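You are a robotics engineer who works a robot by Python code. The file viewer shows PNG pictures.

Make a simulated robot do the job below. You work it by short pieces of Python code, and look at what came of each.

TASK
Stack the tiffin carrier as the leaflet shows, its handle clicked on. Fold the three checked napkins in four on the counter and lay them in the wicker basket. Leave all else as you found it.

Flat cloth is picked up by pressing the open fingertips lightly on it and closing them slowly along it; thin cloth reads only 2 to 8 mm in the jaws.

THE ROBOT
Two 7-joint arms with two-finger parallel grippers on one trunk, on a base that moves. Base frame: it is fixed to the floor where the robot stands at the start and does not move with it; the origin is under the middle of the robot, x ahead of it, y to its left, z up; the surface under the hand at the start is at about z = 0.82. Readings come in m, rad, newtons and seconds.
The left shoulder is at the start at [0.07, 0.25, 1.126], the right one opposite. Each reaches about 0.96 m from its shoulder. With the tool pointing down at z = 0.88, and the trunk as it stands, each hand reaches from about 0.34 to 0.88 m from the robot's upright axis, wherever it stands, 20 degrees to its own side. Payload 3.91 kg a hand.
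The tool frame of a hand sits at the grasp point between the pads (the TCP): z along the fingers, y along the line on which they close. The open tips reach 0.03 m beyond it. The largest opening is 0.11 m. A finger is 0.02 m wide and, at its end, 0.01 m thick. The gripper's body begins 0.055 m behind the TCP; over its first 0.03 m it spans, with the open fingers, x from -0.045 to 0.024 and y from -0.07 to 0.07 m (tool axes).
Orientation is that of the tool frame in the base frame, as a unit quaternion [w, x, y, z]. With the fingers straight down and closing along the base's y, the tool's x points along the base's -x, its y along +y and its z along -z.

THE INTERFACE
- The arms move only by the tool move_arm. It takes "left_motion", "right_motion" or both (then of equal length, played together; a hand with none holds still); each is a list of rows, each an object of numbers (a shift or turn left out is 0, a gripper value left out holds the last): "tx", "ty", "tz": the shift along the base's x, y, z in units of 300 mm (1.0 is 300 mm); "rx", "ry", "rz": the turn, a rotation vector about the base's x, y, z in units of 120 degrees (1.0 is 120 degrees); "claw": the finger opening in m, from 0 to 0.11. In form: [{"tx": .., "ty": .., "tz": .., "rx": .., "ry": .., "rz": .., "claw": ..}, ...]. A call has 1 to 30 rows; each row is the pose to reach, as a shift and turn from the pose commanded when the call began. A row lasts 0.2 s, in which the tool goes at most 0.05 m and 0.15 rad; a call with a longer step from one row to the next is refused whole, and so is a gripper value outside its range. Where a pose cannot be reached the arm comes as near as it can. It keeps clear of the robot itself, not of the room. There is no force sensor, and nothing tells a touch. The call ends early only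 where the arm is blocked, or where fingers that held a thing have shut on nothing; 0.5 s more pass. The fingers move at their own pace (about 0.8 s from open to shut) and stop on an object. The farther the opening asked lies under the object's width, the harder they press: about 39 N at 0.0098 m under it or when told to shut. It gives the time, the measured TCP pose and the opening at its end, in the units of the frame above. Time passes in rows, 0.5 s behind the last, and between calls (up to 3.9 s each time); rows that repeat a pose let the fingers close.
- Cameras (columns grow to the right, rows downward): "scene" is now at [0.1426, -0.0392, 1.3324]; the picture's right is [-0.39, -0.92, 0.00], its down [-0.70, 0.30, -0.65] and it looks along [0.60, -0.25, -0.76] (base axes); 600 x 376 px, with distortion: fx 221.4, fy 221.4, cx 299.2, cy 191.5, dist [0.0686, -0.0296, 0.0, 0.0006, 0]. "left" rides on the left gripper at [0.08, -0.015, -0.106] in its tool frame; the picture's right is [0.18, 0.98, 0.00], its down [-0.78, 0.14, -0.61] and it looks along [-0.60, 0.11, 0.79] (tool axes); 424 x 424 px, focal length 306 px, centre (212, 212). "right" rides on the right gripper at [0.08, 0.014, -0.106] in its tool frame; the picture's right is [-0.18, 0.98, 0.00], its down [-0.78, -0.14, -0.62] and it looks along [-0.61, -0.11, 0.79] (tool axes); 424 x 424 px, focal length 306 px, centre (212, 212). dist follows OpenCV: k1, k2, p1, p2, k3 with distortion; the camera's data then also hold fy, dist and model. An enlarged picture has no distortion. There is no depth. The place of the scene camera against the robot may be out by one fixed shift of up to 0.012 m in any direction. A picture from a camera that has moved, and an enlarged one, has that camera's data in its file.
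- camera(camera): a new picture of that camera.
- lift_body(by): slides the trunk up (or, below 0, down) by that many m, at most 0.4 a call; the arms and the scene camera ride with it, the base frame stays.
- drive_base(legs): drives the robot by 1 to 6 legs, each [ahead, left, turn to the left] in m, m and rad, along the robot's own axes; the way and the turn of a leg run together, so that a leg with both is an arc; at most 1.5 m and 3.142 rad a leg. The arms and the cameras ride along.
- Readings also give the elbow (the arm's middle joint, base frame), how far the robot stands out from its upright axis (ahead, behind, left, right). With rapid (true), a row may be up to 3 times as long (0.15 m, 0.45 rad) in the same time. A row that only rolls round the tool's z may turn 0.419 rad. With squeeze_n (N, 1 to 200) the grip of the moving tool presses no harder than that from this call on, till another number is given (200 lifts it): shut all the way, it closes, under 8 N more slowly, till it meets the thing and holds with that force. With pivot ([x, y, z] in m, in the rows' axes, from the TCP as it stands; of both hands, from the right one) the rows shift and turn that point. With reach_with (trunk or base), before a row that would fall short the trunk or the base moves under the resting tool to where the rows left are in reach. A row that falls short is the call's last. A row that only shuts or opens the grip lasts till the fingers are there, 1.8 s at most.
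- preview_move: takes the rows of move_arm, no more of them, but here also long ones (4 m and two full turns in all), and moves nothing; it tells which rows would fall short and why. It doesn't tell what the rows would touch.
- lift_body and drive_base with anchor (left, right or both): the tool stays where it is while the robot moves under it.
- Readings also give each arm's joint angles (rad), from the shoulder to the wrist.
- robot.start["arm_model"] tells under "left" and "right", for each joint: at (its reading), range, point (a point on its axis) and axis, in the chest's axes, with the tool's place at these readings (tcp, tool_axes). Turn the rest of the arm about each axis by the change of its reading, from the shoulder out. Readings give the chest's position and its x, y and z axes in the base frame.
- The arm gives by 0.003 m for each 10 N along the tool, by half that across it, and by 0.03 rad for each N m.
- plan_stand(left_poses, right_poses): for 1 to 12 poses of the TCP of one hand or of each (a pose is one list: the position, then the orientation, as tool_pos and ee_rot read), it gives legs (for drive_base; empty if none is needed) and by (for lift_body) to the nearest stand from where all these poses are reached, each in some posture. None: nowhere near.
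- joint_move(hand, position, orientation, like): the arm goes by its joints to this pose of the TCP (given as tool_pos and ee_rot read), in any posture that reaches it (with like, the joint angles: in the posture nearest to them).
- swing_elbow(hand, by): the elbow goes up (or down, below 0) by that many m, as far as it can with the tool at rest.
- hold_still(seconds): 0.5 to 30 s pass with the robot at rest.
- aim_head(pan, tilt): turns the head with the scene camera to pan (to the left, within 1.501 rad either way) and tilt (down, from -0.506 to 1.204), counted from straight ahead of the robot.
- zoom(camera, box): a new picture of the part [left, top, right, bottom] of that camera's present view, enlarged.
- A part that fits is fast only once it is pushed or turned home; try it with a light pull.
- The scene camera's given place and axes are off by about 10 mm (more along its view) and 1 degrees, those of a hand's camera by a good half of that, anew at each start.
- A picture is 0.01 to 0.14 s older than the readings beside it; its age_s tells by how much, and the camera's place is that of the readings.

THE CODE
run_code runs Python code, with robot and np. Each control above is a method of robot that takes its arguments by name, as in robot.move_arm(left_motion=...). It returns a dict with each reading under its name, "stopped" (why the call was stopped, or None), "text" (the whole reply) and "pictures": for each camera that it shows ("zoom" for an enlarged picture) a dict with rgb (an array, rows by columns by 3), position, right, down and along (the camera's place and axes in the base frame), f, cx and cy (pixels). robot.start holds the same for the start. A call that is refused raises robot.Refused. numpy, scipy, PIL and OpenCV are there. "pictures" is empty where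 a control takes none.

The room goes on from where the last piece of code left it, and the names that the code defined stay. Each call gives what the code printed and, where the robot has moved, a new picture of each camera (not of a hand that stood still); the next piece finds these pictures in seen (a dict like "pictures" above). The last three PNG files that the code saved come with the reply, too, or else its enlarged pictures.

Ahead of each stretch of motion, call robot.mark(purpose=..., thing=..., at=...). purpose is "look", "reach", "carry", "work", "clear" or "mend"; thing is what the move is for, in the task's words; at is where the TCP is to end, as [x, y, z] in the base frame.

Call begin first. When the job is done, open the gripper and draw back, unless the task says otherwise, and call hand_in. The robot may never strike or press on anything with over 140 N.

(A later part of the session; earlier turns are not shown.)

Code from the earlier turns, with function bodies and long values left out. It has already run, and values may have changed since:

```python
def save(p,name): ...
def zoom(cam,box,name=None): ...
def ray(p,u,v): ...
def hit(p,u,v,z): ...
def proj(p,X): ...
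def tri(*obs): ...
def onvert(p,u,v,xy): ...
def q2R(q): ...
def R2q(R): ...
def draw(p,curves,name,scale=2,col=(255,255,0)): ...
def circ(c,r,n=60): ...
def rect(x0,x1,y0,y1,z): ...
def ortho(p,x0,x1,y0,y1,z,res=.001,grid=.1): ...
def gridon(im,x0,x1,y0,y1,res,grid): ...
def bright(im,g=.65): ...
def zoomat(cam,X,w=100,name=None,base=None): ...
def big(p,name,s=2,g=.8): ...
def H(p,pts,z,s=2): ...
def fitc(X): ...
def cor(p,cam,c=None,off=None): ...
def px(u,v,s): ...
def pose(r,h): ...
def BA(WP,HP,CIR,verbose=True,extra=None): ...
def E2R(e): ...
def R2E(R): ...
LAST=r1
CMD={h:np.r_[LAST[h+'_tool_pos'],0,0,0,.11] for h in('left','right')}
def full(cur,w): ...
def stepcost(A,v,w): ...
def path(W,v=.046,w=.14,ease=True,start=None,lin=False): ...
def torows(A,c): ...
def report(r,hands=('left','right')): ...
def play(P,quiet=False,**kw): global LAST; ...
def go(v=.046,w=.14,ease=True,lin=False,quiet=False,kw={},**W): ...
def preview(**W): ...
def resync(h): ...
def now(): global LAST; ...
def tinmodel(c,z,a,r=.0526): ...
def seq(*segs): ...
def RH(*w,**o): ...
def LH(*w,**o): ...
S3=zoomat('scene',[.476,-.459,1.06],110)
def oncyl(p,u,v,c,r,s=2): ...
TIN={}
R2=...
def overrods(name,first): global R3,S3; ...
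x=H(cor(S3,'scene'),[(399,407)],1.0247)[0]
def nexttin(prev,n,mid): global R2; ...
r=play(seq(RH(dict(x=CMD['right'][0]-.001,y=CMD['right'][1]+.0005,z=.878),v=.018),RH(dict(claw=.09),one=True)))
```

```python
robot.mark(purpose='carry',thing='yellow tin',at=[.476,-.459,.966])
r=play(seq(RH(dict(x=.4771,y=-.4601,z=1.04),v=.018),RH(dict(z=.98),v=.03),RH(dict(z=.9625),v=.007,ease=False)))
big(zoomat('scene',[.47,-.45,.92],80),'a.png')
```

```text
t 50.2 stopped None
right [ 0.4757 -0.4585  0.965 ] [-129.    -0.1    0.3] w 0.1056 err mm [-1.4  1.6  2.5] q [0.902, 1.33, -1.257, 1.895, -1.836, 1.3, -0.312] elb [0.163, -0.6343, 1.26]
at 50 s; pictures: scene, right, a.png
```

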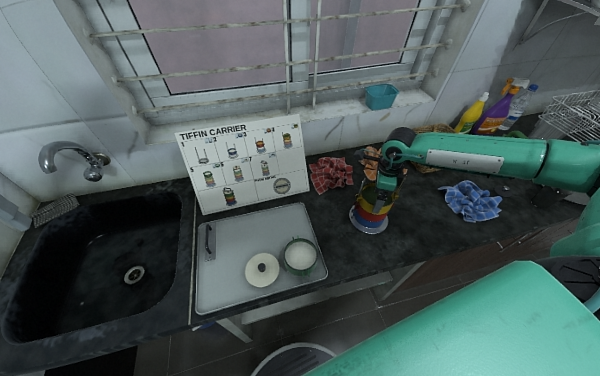

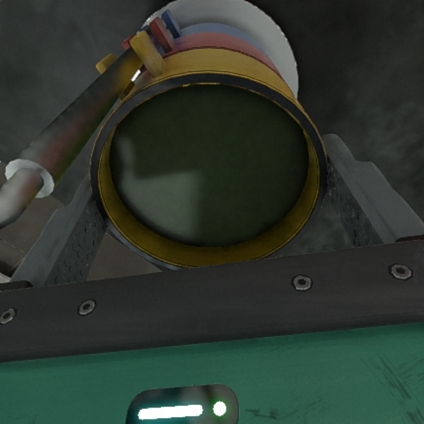

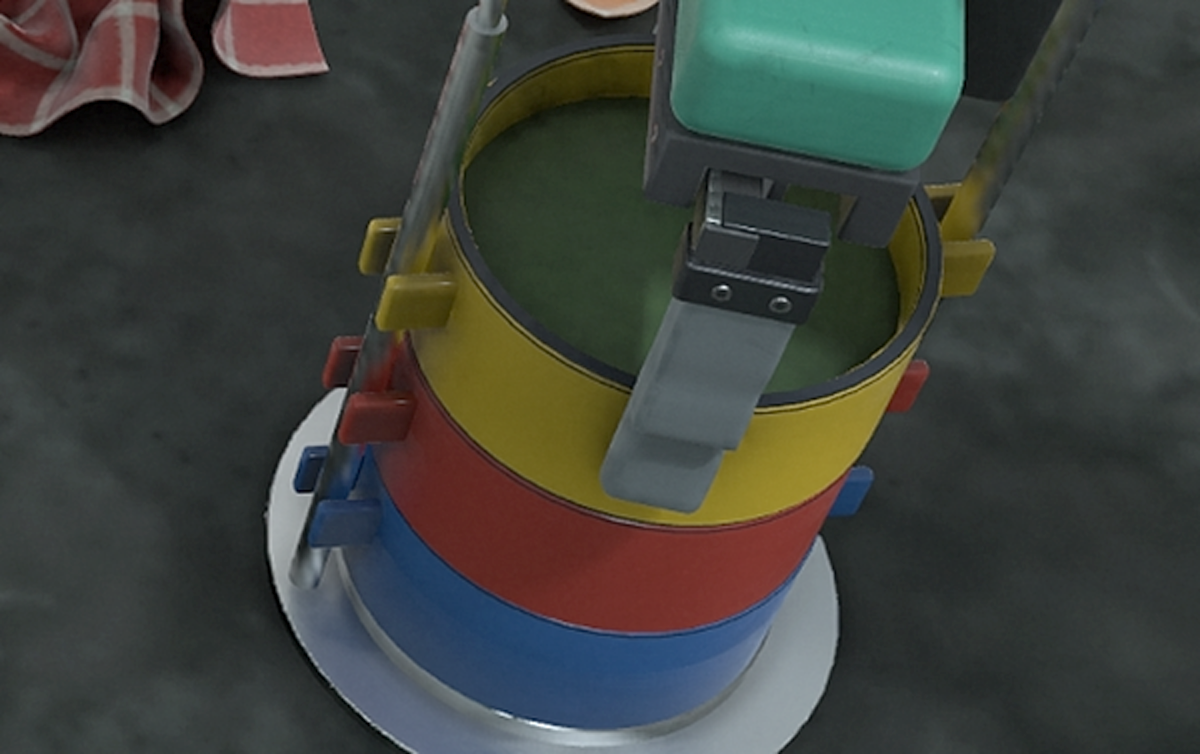

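```python
nexttin('yellow','green',dict(p=[.435,-.215,1.05],yaw=-50))
big(zoomat('scene',[.44,-.035,.84],60),'b.png')
```

```text
t 56.2 stopped None
right [ 0.42   -0.1591  0.9275] [-28.4  -0.3  -0.1] w 0.11 err mm [-1.6  0.7  2.5] q [0.969, 0.771, -1.497, 2.117, -2.126, 1.497, -1.295] elb [0.3187, -0.515, 1.1569]
at 56 s; pictures: scene, right, a.png, b.png
```

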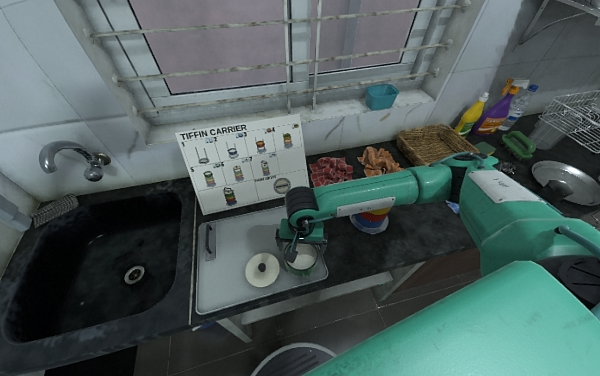

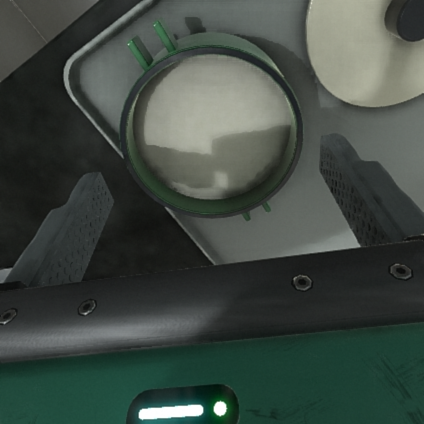

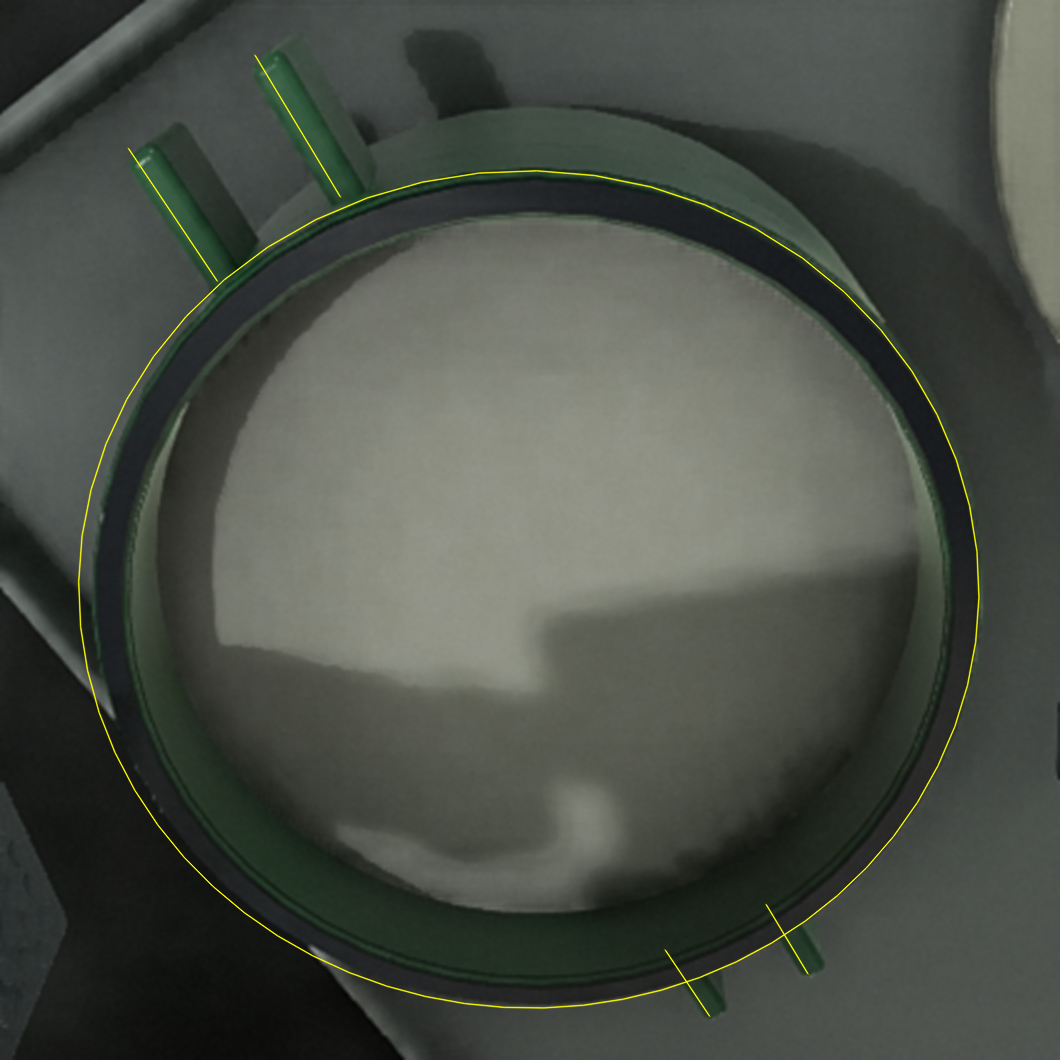

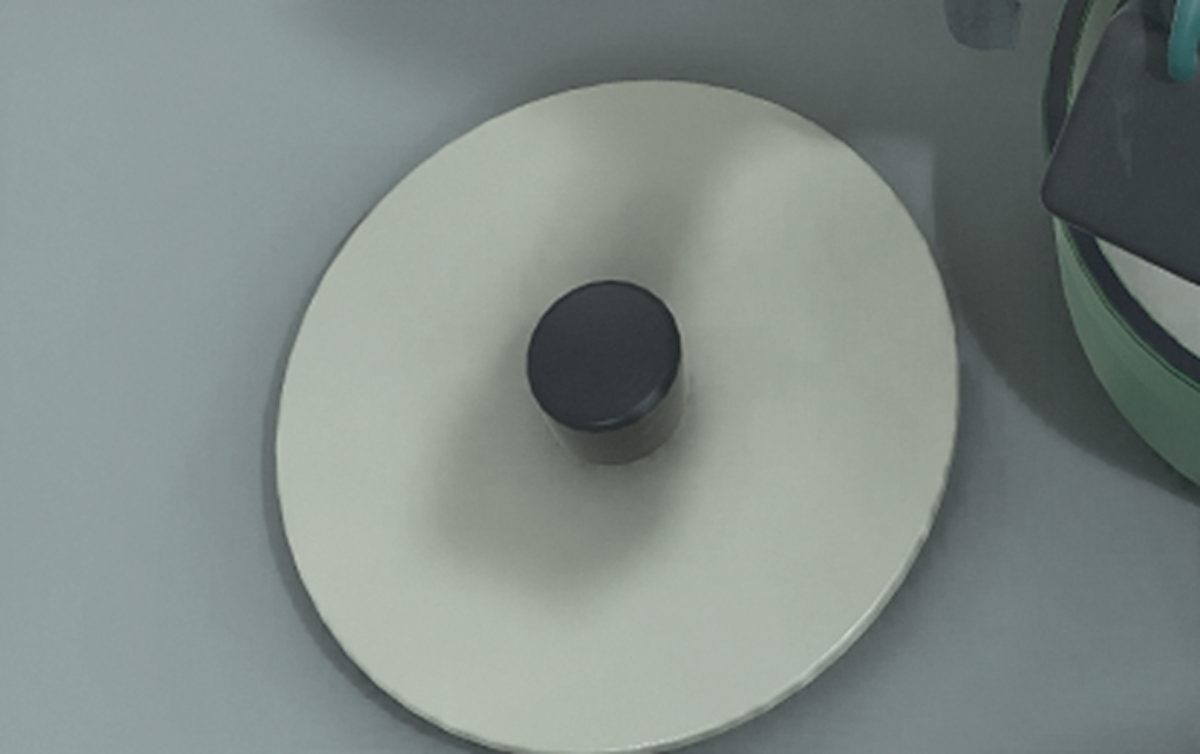

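```python
LIDs=zoomat('scene',[.44,-.035,.84],60);LIDh=zoom('right',[290,0,424,134]);Sc=cor(LIDs,'scene')
for z in(.829,.832,.835): print(z,fitc(H(Sc,[(277,450),(330,265),(470,130),(650,79),(840,140),(957,380),(900,575),(760,712),(420,718),(315,600)],z)))
for z in(.845,.85,.855): print(z,fitc(H(Sc,[(527,365),(555,303),(612,280),(668,305),(681,350),(655,408),(595,431),(545,410)],z)))
robot.mark(purpose='reach',thing='green tin',at=[.4203,-.1583,.88])
r=play(seq(RH(dict(x=CMD['right'][0]+.0003,y=CMD['right'][1]+.0009,z=.878),v=.018),RH(dict(claw=.09),one=True)))
if .10<r['right_gripper_width']<.108:
    overrods('green tin',[dict(z=.945),dict(p=[.435,-.225,1.08],yaw=-58),dict(p=[.462,-.35,1.13],yaw=-102)])
```

```text
0.829 (array([ 0.4403, -0.0358]), np.float64(0.053383946364560945), np.float64(0.00033899247126071235))
0.832 (array([ 0.439 , -0.0358]), np.float64(0.0531533538231571), np.float64(0.0003375281895657844))
0.835 (array([ 0.4378, -0.0359]), np.float64(0.052922761281754285), np.float64(0.0003360639078708521))
0.845 (array([ 0.4416, -0.0361]), np.float64(0.011880661042466756), np.float64(6.378653641193805e-05))
0.85 (array([ 0.4395, -0.0361]), np.float64(0.011793113090025948), np.float64(6.331649685462884e-05))
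0.855 (array([ 0.4374, -0.0362]), np.float64(0.01170556513756011), np.float64(6.284645729732575e-05))
t 58.0 stopped None
right [ 0.4201 -0.1582  0.8809] [-28.4  -0.2   0.1] w 0.1056 err mm [-1.8  0.7  2.9] q [0.909, 0.75, -1.536, 2.039, -2.203, 1.421, -1.318] elb [0.312, -0.508, 1.1379]
t 61.9 stopped None
right [ 0.4761 -0.4609  1.0902] [-128.8   -0.2    0.1] w 0.1056 err mm [-1.4 -1.2  2.2] q [1.068, 1.4, -1.133, 1.984, -1.676, 1.55, -0.328] elb [0.149, -0.6409, 1.2919]
at 62 s; pictures: scene, right, a.png, b.png
```

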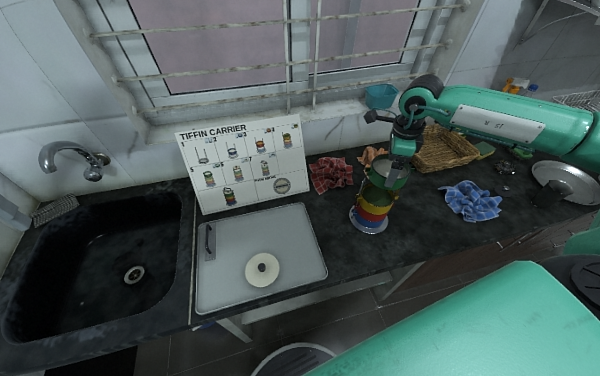

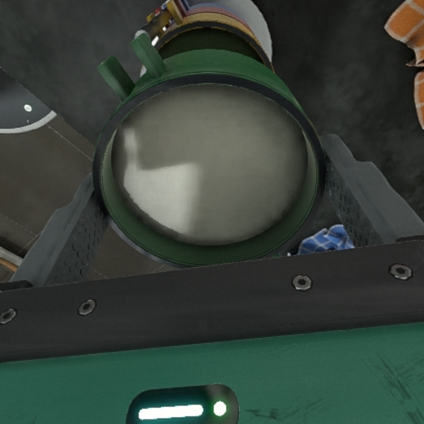

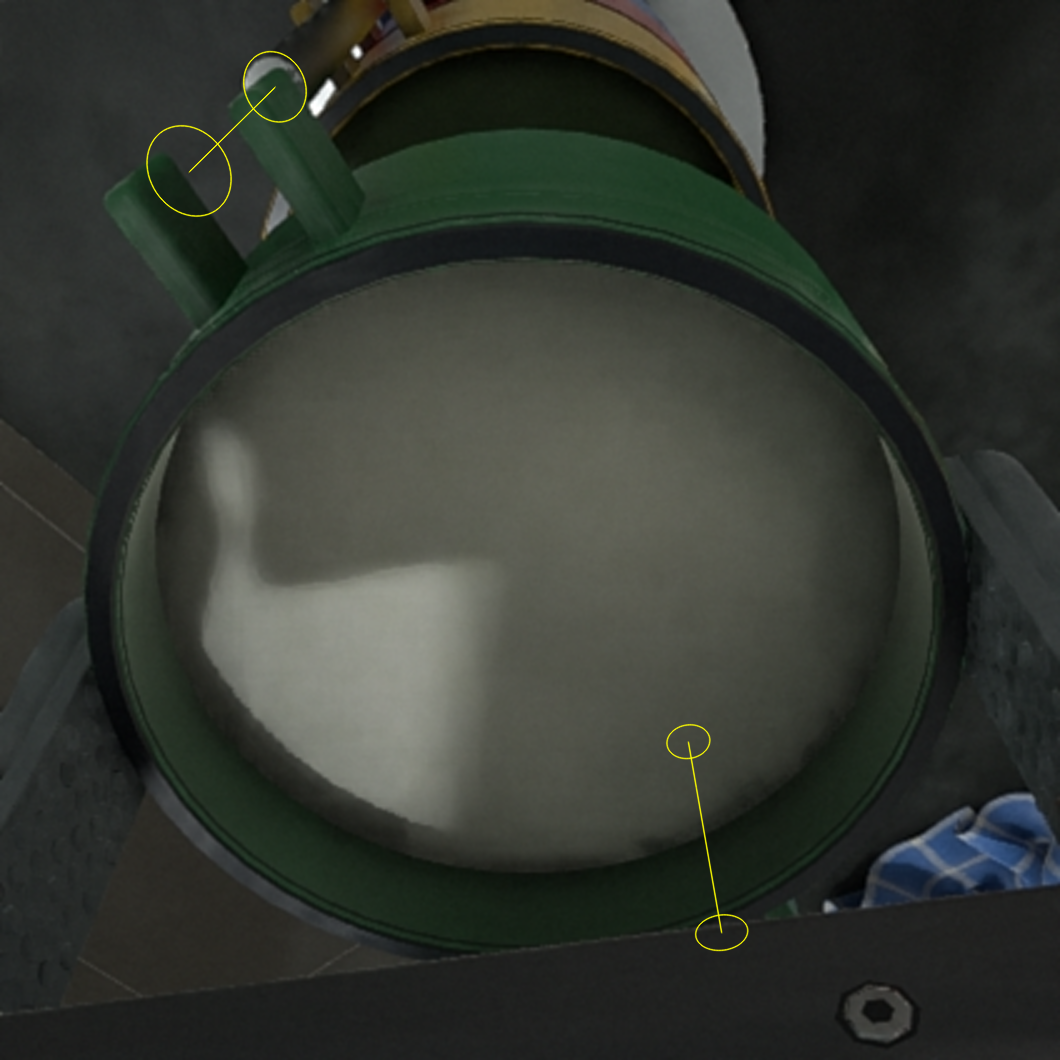

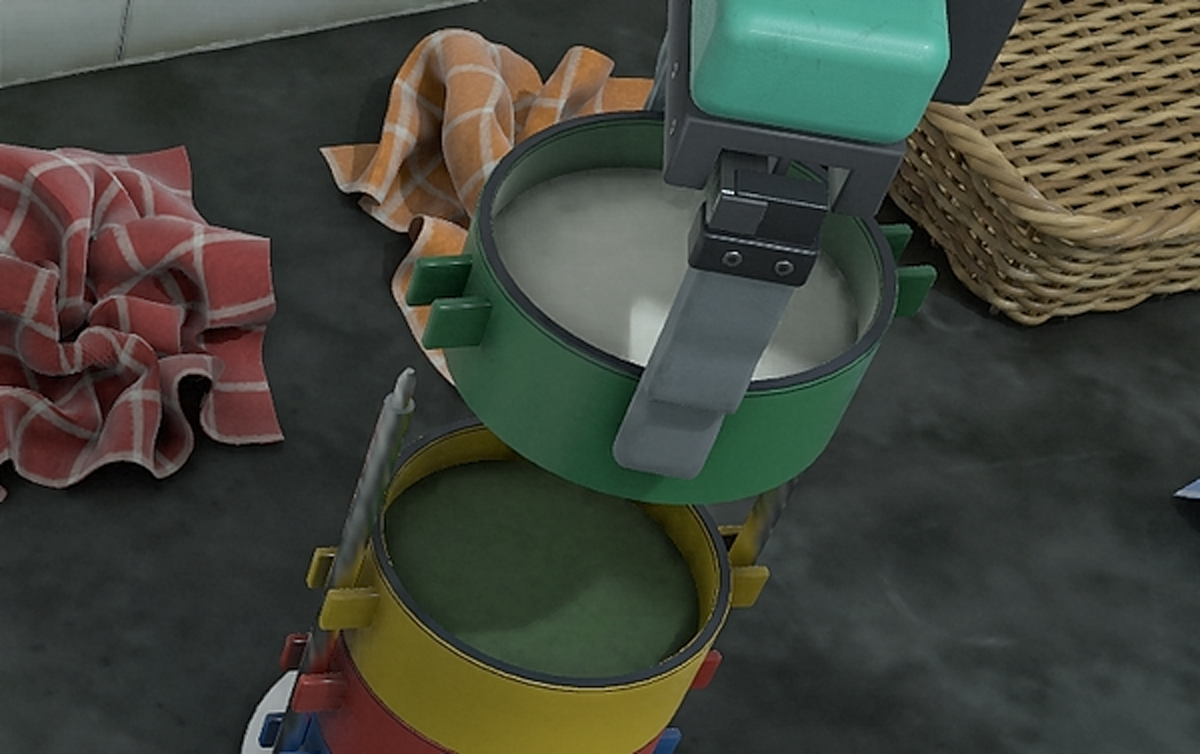

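```python
robot.mark(purpose='carry',thing='green tin',at=[.476,-.4585,1.022])
r=play(seq(RH(dict(x=.4773,y=-.4575,z=1.07),dict(z=1.02),v=.018)))
big(zoomat('scene',[.47,-.45,.98],90),'a.png')
```

```text
t 64.2 stopped None
right [ 0.4752 -0.4567  1.0228] [-129.2   -0.3    0.1] w 0.1056 err mm [-2.1  0.8  2.8] q [1.011, 1.372, -1.243, 1.955, -1.759, 1.407, -0.305] elb [0.156, -0.638, 1.2789]
at 64 s; pictures: scene, right, a.png
```

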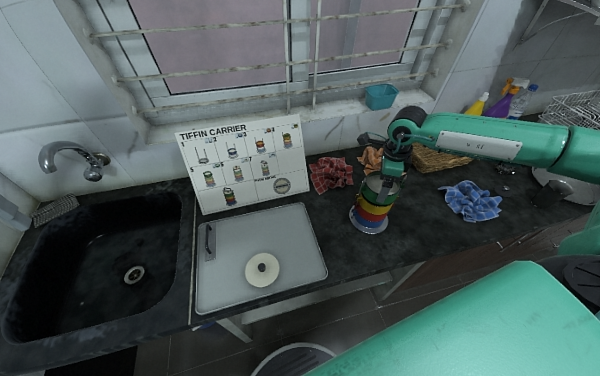

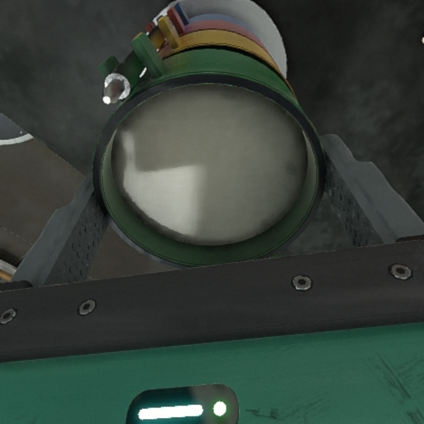

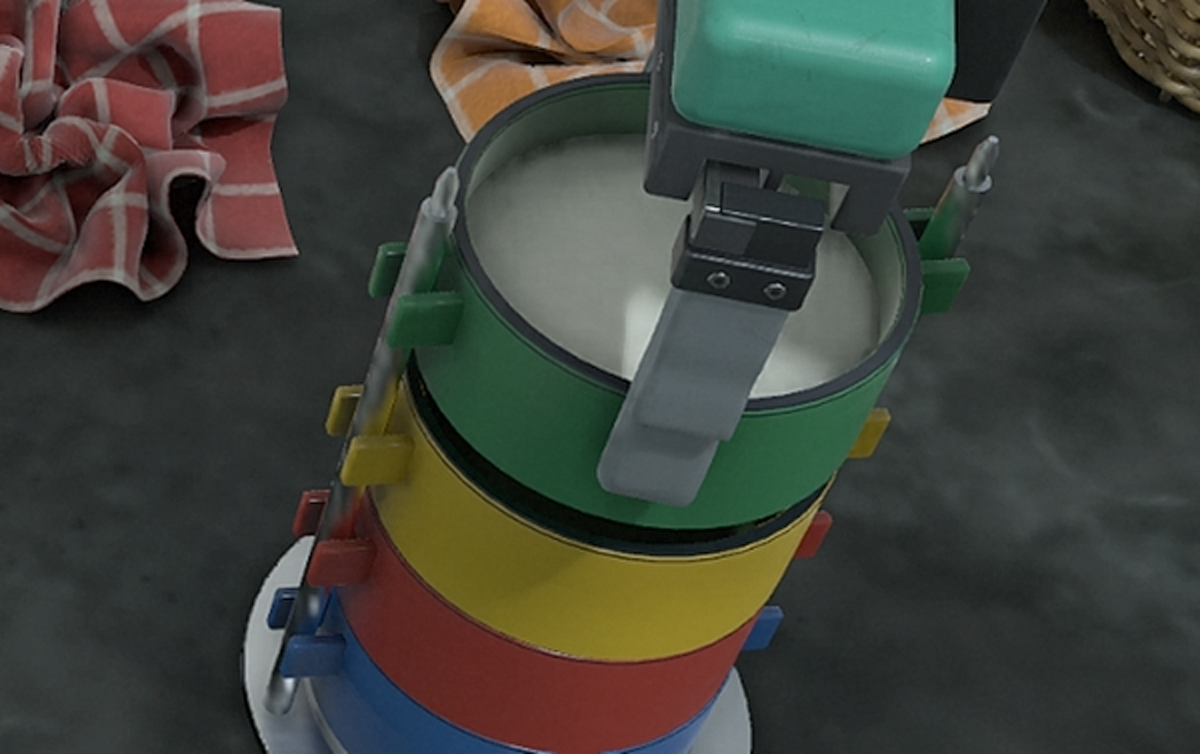

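```python
robot.mark(purpose='carry',thing='green tin',at=[.476,-.4585,1.008])
r=play(seq(RH(dict(x=.4778,y=-.4594,z=1.016),dict(z=1.005),v=.006,ease=False)))
big(zoomat('scene',[.47,-.45,.97],90),'a.png')
```

```text
t 65.2 stopped None
right [ 0.476  -0.4585  1.0103] [-129.2    0.2    0.4] w 0.1056 err mm [-1.8  0.9  5.3] q [0.99, 1.367, -1.251, 1.939, -1.773, 1.372, -0.312] elb [0.157, -0.638, 1.2761]
at 65 s; pictures: scene, right, a.png
```

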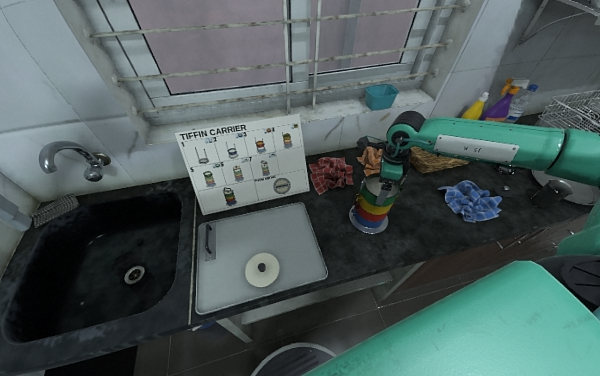

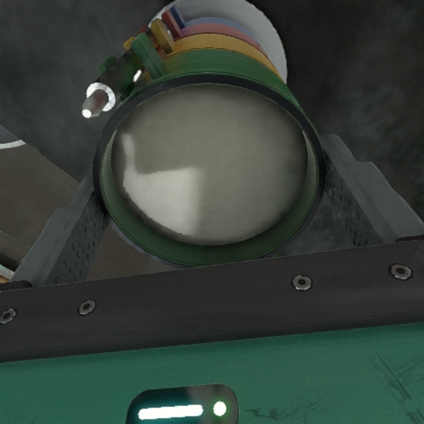

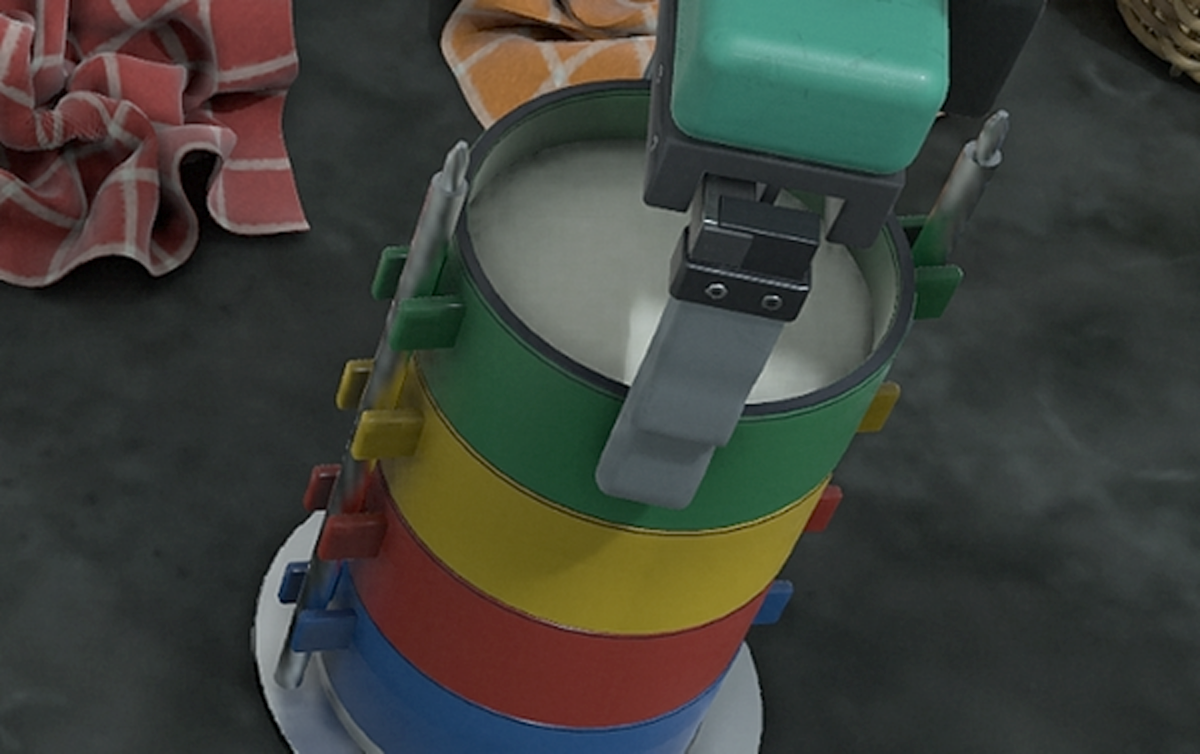

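```python
robot.mark(purpose='clear',thing='green tin',at=[.476,-.459,1.07])
r=play(seq(RH(dict(claw=.11),one=True),RH(dict(z=1.06),v=.03,ease=False)),quiet=True)
robot.mark(purpose='reach',thing='lid',at=[.4372,-.0348,.90])
r=go(right=[dict(p=[.476,-.447,1.10]),dict(p=[.472,-.36,1.112]),dict(p=[.447,-.11,1.02],claw=.06),dict(p=[.439,-.0358,.90],claw=.05)])
R2=zoom('right',[80,0,340,260]);P,R=pose(LAST,'right')
draw(cor(R2,'right'),[circ([P[0],P[1],.832],.053),circ([P[0],P[1],.851],.0118)],'a.png',2.5)
```

```text
t 70.4 stopped None
right [ 0.4375 -0.035   0.9028] [-129.1   -0.4    0.2] w 0.0504 err mm [-1.5  0.8  2.8] q [0.944, 0.433, -1.503, 1.897, -2.175, 1.566, 0.559] elb [0.372, -0.4001, 1.11]
at 70 s; pictures: scene, right, a.png
```

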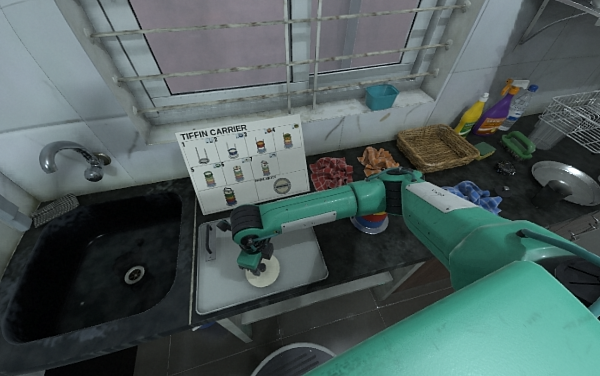

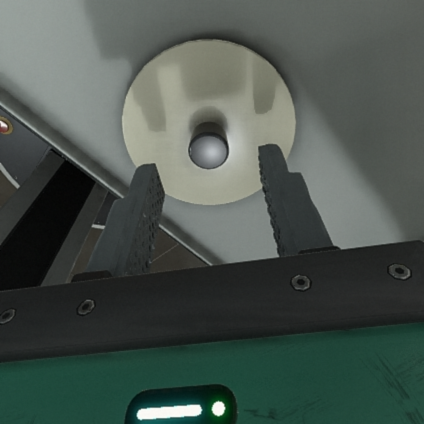

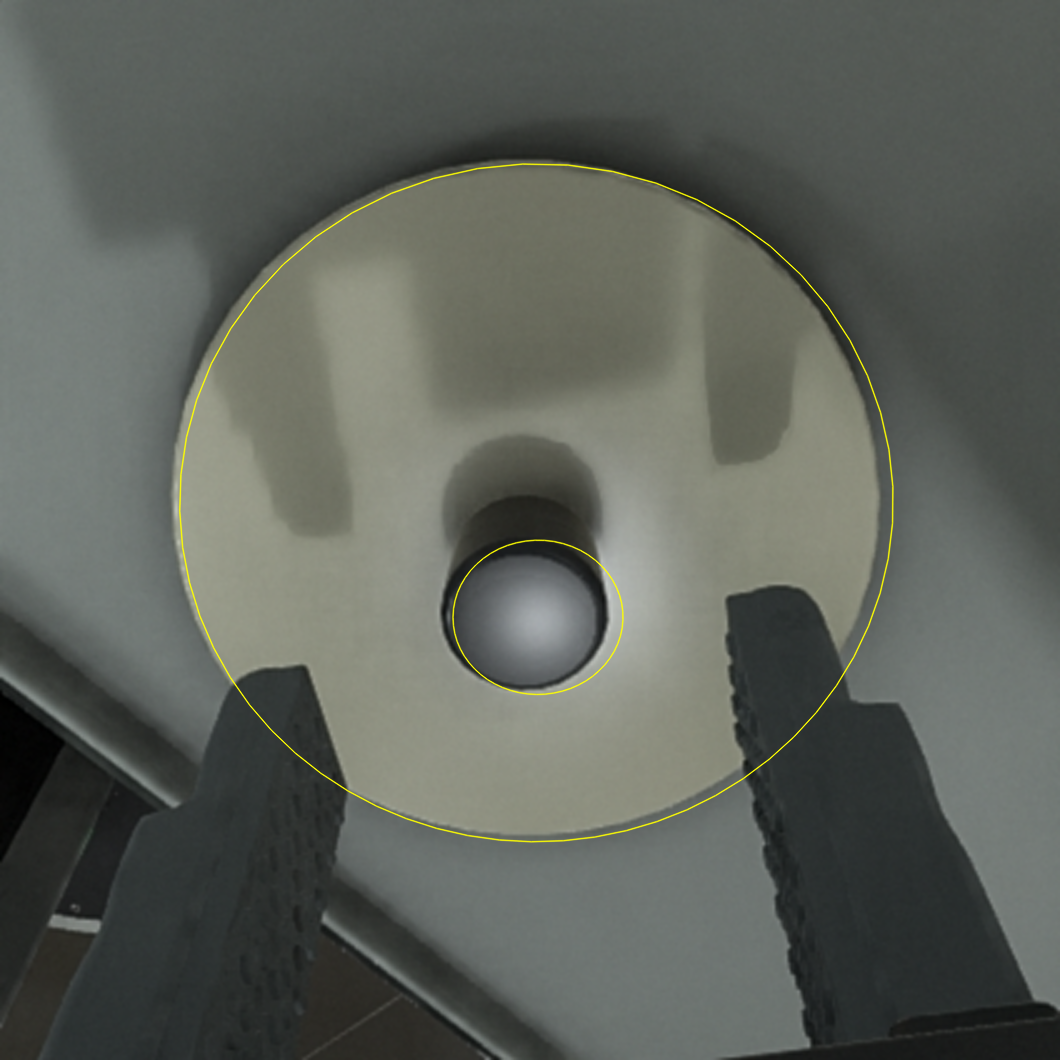

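```python
robot.mark(purpose='reach',thing='lid',at=[.4375,-.035,.866])
r=play(seq(RH(dict(z=.8635,claw=.04),v=.018),RH(dict(claw=.01),one=True)))
if .018<r['right_gripper_width']<.028:
    robot.mark(purpose='carry',thing='lid',at=[.476,-.458,1.06])
    r=go(right=[dict(z=.93),dict(p=[.448,-.15,1.06]),dict(p=[.468,-.35,1.112]),dict(p=[.477,-.45,1.10]),dict(p=[.4775,-.459,1.062])],v=.044)
    R3=zoom('right',[50,0,370,320]);S3=zoomat('scene',[.476,-.459,1.02],90);P,R=pose(LAST,'right')
    draw(cor(R3,'right'),[circ([P[0],P[1],P[2]-.034],.053),(circ([.4752,-.4575,1.001],.053),(0,255,255))],'a.png',2.5);big(S3,'b.png')
```

```text
t 71.9 stopped None
right [ 0.437  -0.0349  0.8664] [-129.    -0.3    0. ] w 0.0221 err mm [-2.   0.9  2.9] q [0.904, 0.426, -1.532, 1.834, -2.222, 1.503, 0.531] elb [0.363, -0.3971, 1.096]
t 76.0 stopped None
right [ 0.4761 -0.4576  1.0644] [-129.3   -0.4    0.2] w 0.0221 err mm [-1.4  1.4  2.4] q [1.007, 1.386, -1.134, 1.977, -1.716, 1.503, -0.311] elb [0.152, -0.6401, 1.2849]
at 76 s; pictures: scene, right, a.png, b.png
```

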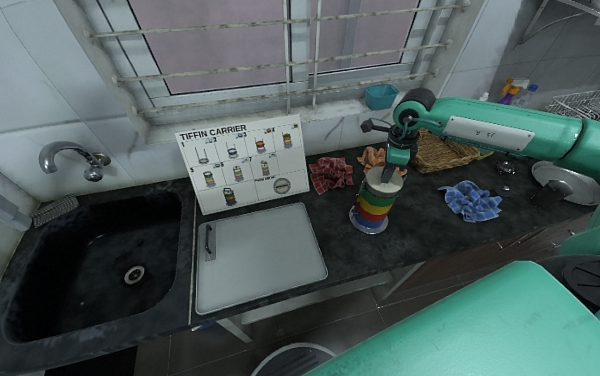

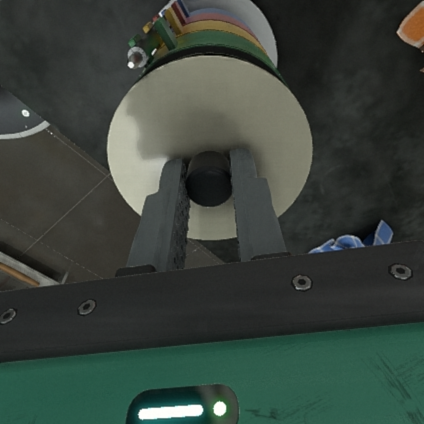

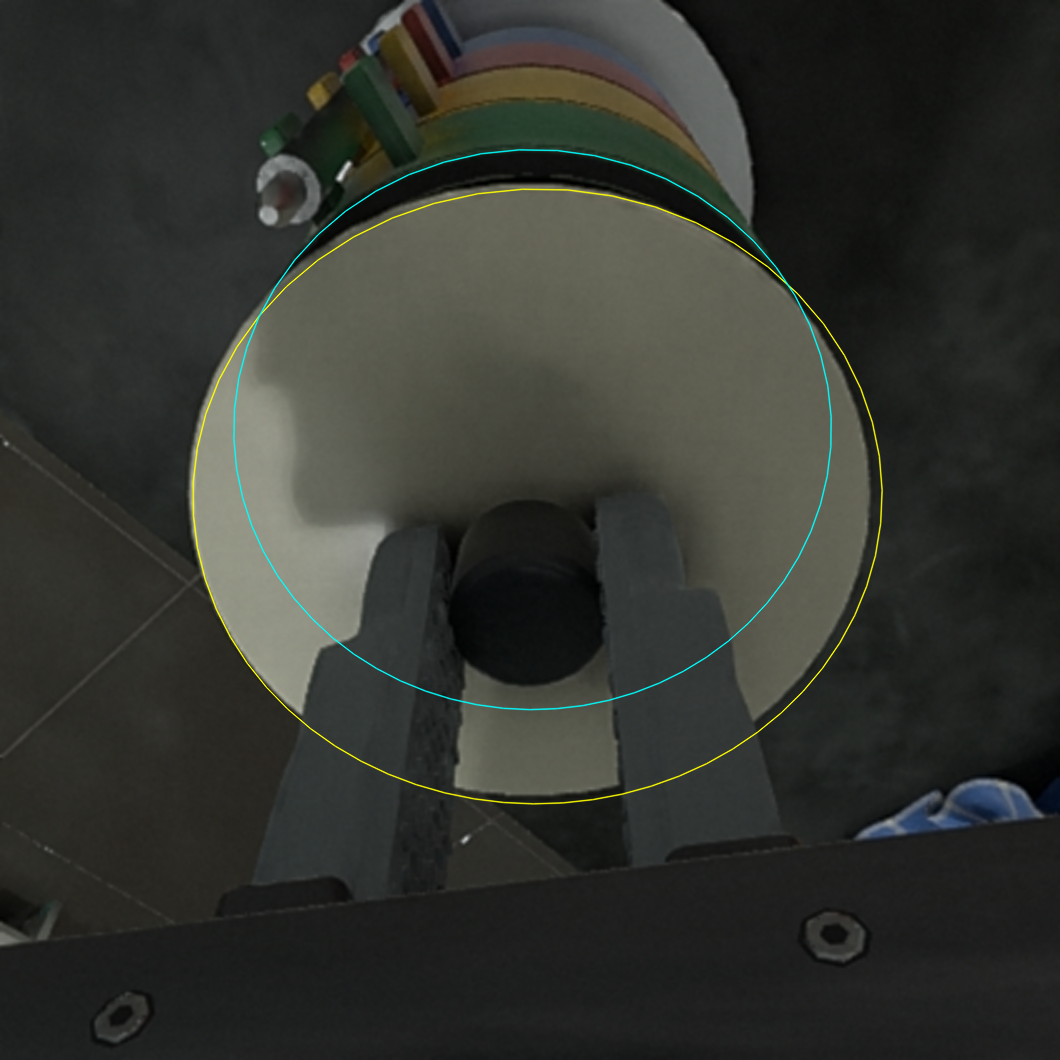

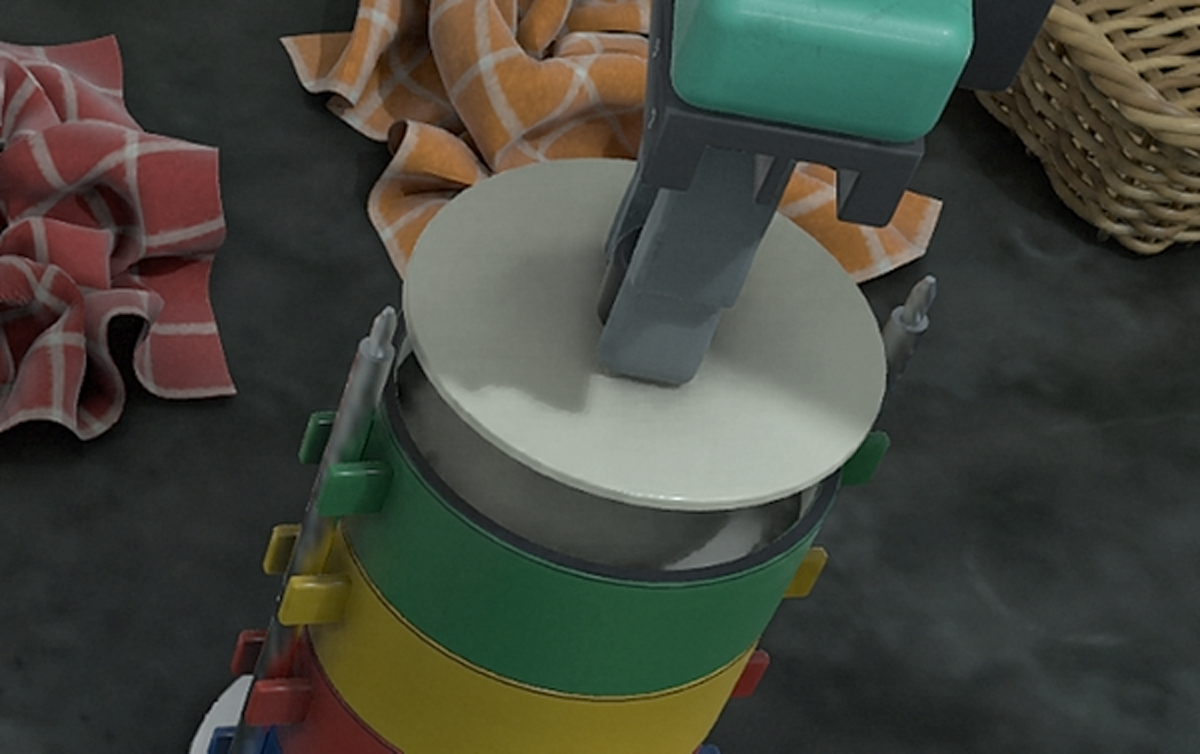

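```python
robot.mark(purpose='carry',thing='lid',at=[.476,-.458,1.039])
r=play(seq(RH(dict(x=.4774,y=-.4595,z=1.048),dict(z=1.0348),v=.008,ease=False)))
big(zoomat('scene',[.47,-.45,1.0],80),'a.png')
HZ=zoomat('scene',[.6,.1,.845],70);big(HZ,'b.png')
```

```text
t 77.2 stopped None
right [ 0.4756 -0.4582  1.0383] [-129.2   -0.3    0.1] w 0.0221 err mm [-1.8  1.3  3.5] q [0.967, 1.375, -1.155, 1.96, -1.749, 1.45, -0.314] elb [0.1538, -0.6391, 1.2789]
at 77 s; pictures: scene, right, a.png, b.png
```

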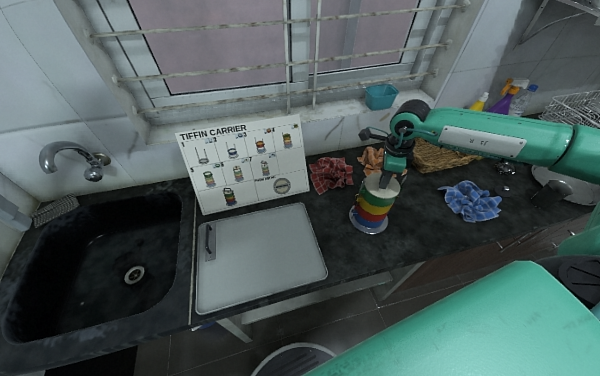

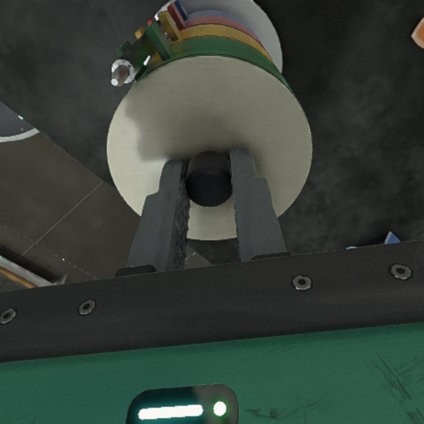

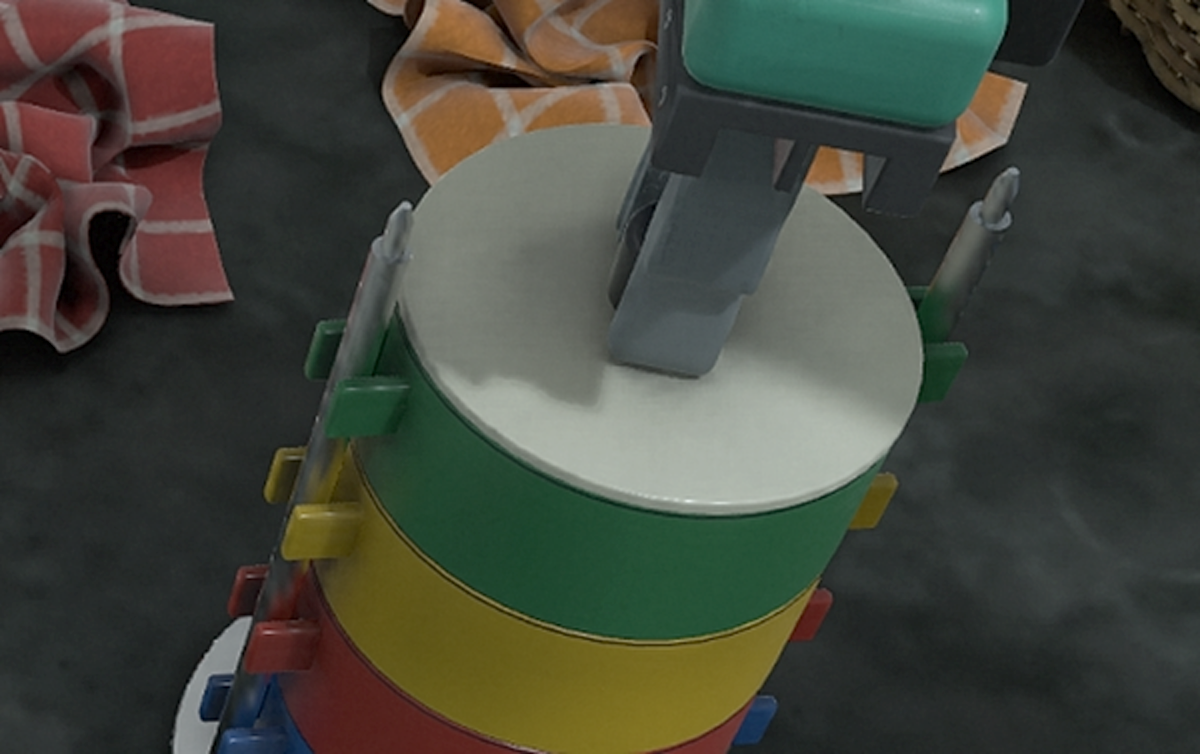

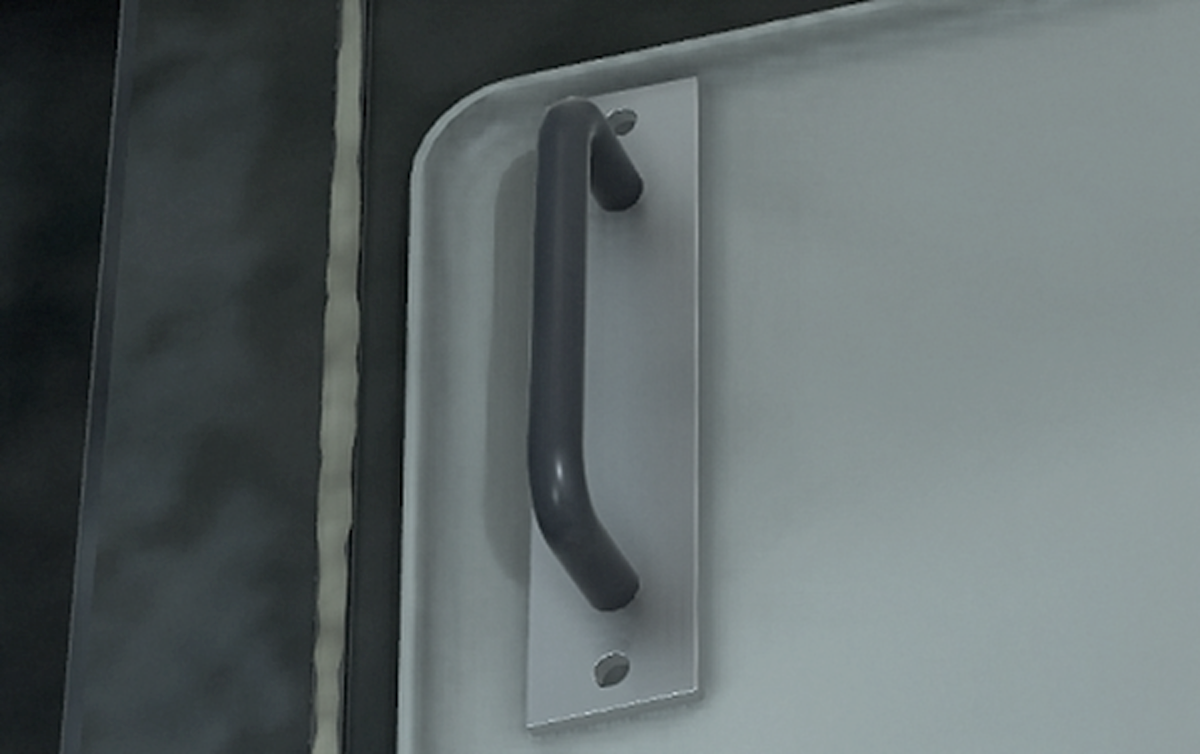

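```python
Sc=cor(HZ,'scene')
for z in(.823,.826):
    h=H(Sc,[(622,122),(611,669)],z);k=H(Sc,[(697,77),(698,689),(527,725)],z);d=h[0]-h[1]
    print(z,h,h.mean(0),np.linalg.norm(d),np.degrees(np.arctan2(d[1],d[0])),np.linalg.norm(k[0]-k[1]),np.linalg.norm(k[2]-k[1]))
n=np.array([-d[1],d[0],0]);n/=np.linalg.norm(n)
for uv in[(560,300),(561,200),(556,420)]:
    o,dd=ray(Sc,*px(*uv,2));t=((h.mean(0)-o)@n)/(dd@n);print(o+t*dd)
print(np.linalg.norm(np.diff(H(Sc,[(533,300),(586,300)],.86),axis=0)),np.linalg.norm(np.diff(H(Sc,[(594,669),(629,669)],.826),axis=0)))
TZ=zoomat('scene',[.47,-.45,1.0],80);Sc=cor(TZ,'scene')
print(H(Sc,[(390,252),(991,217)],1.0247),H(Sc,[(405,204),(1012,170)],1.038))
big(zoom('right',[90,40,160,110]),'a.png',2)
```

```text
0.823 [[0.6708 0.0881 0.823 ]
 [0.5477 0.1095 0.823 ]] [0.6093 0.0988 0.823 ] 0.1249451715055801 -9.868019307533853 0.1407157152154479 0.03171231487031183
0.826 [[0.6686 0.0876 0.826 ]
 [0.546  0.1089 0.826 ]] [0.6073 0.0982 0.826 ] 0.12441055059112523 -9.86801930753385 0.14011361460251387 0.031576622817780675
[0.6063 0.0984 0.8617]
[0.628  0.0946 0.8629]
[0.5804 0.1029 0.8618]
0.010344422949973887 0.006714470870634284
[[ 0.4963 -0.3998  1.0247]
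 [ 0.456  -0.5177  1.0247]] [[ 0.497  -0.4003  1.038 ]
 [ 0.4566 -0.5176  1.038 ]]
at 77 s; pictures: a.png
```

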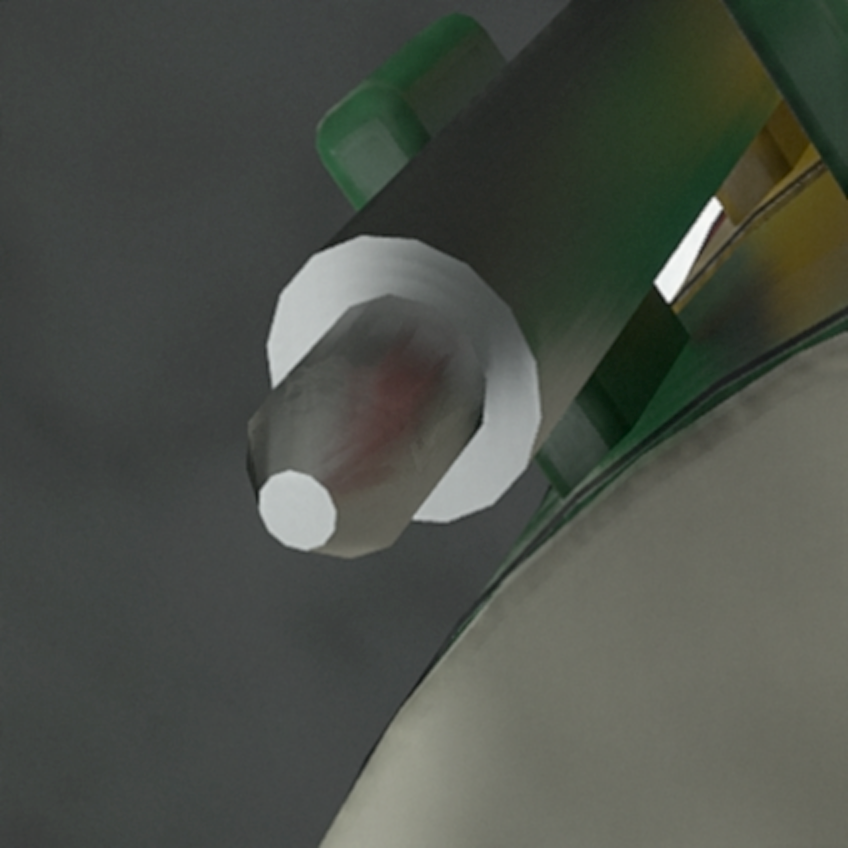

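```python
robot.mark(purpose='clear',thing='lid',at=[.476,-.458,1.07])
r=play(seq(RH(dict(claw=.045),one=True),RH(dict(z=1.065),v=.03,ease=False)),quiet=True)
robot.mark(purpose='reach',thing='handle',at=[.6055,.099,.91])
r=go(right=[dict(p=[.48,-.44,1.10],yaw=-125),dict(p=[.50,-.33,1.115],yaw=-101),dict(p=[.585,.02,1.05],yaw=-28),dict(p=[.607,.098,.908],yaw=-9.6)])
R2=zoom('right',[90,0,350,260]);P,R=pose(LAST,'right')
def handlemodel(c,z,a):
    d=np.array([np.cos(np.radians(a)),np.sin(np.radians(a)),0]);n=np.array([-d[1],d[0],0]);c=np.array([c[0],c[1],z])
    return [np.array([c+s*d*.07+t*n*.0158 for s,t in[(1,1),(1,-1),(-1,-1),(-1,1),(1,1)]]),circ(c+d*.0622,.0033),circ(c-d*.0622,.0033)]
draw(cor(R2,'right'),handlemodel(P,.826,R2E(R)[0]),'a.png',2.5)
```

```text
t 83.4 stopped None
right [0.605  0.0991 0.9102] [-10.   -0.5   0. ] w 0.0451 err mm [-2.   1.1  2.2] q [1.164, -0.002, -1.559, 1.133, -1.958, 1.408, -1.803] elb [0.438, -0.2292, 1.1678]
at 83 s; pictures: scene, right, a.png
```

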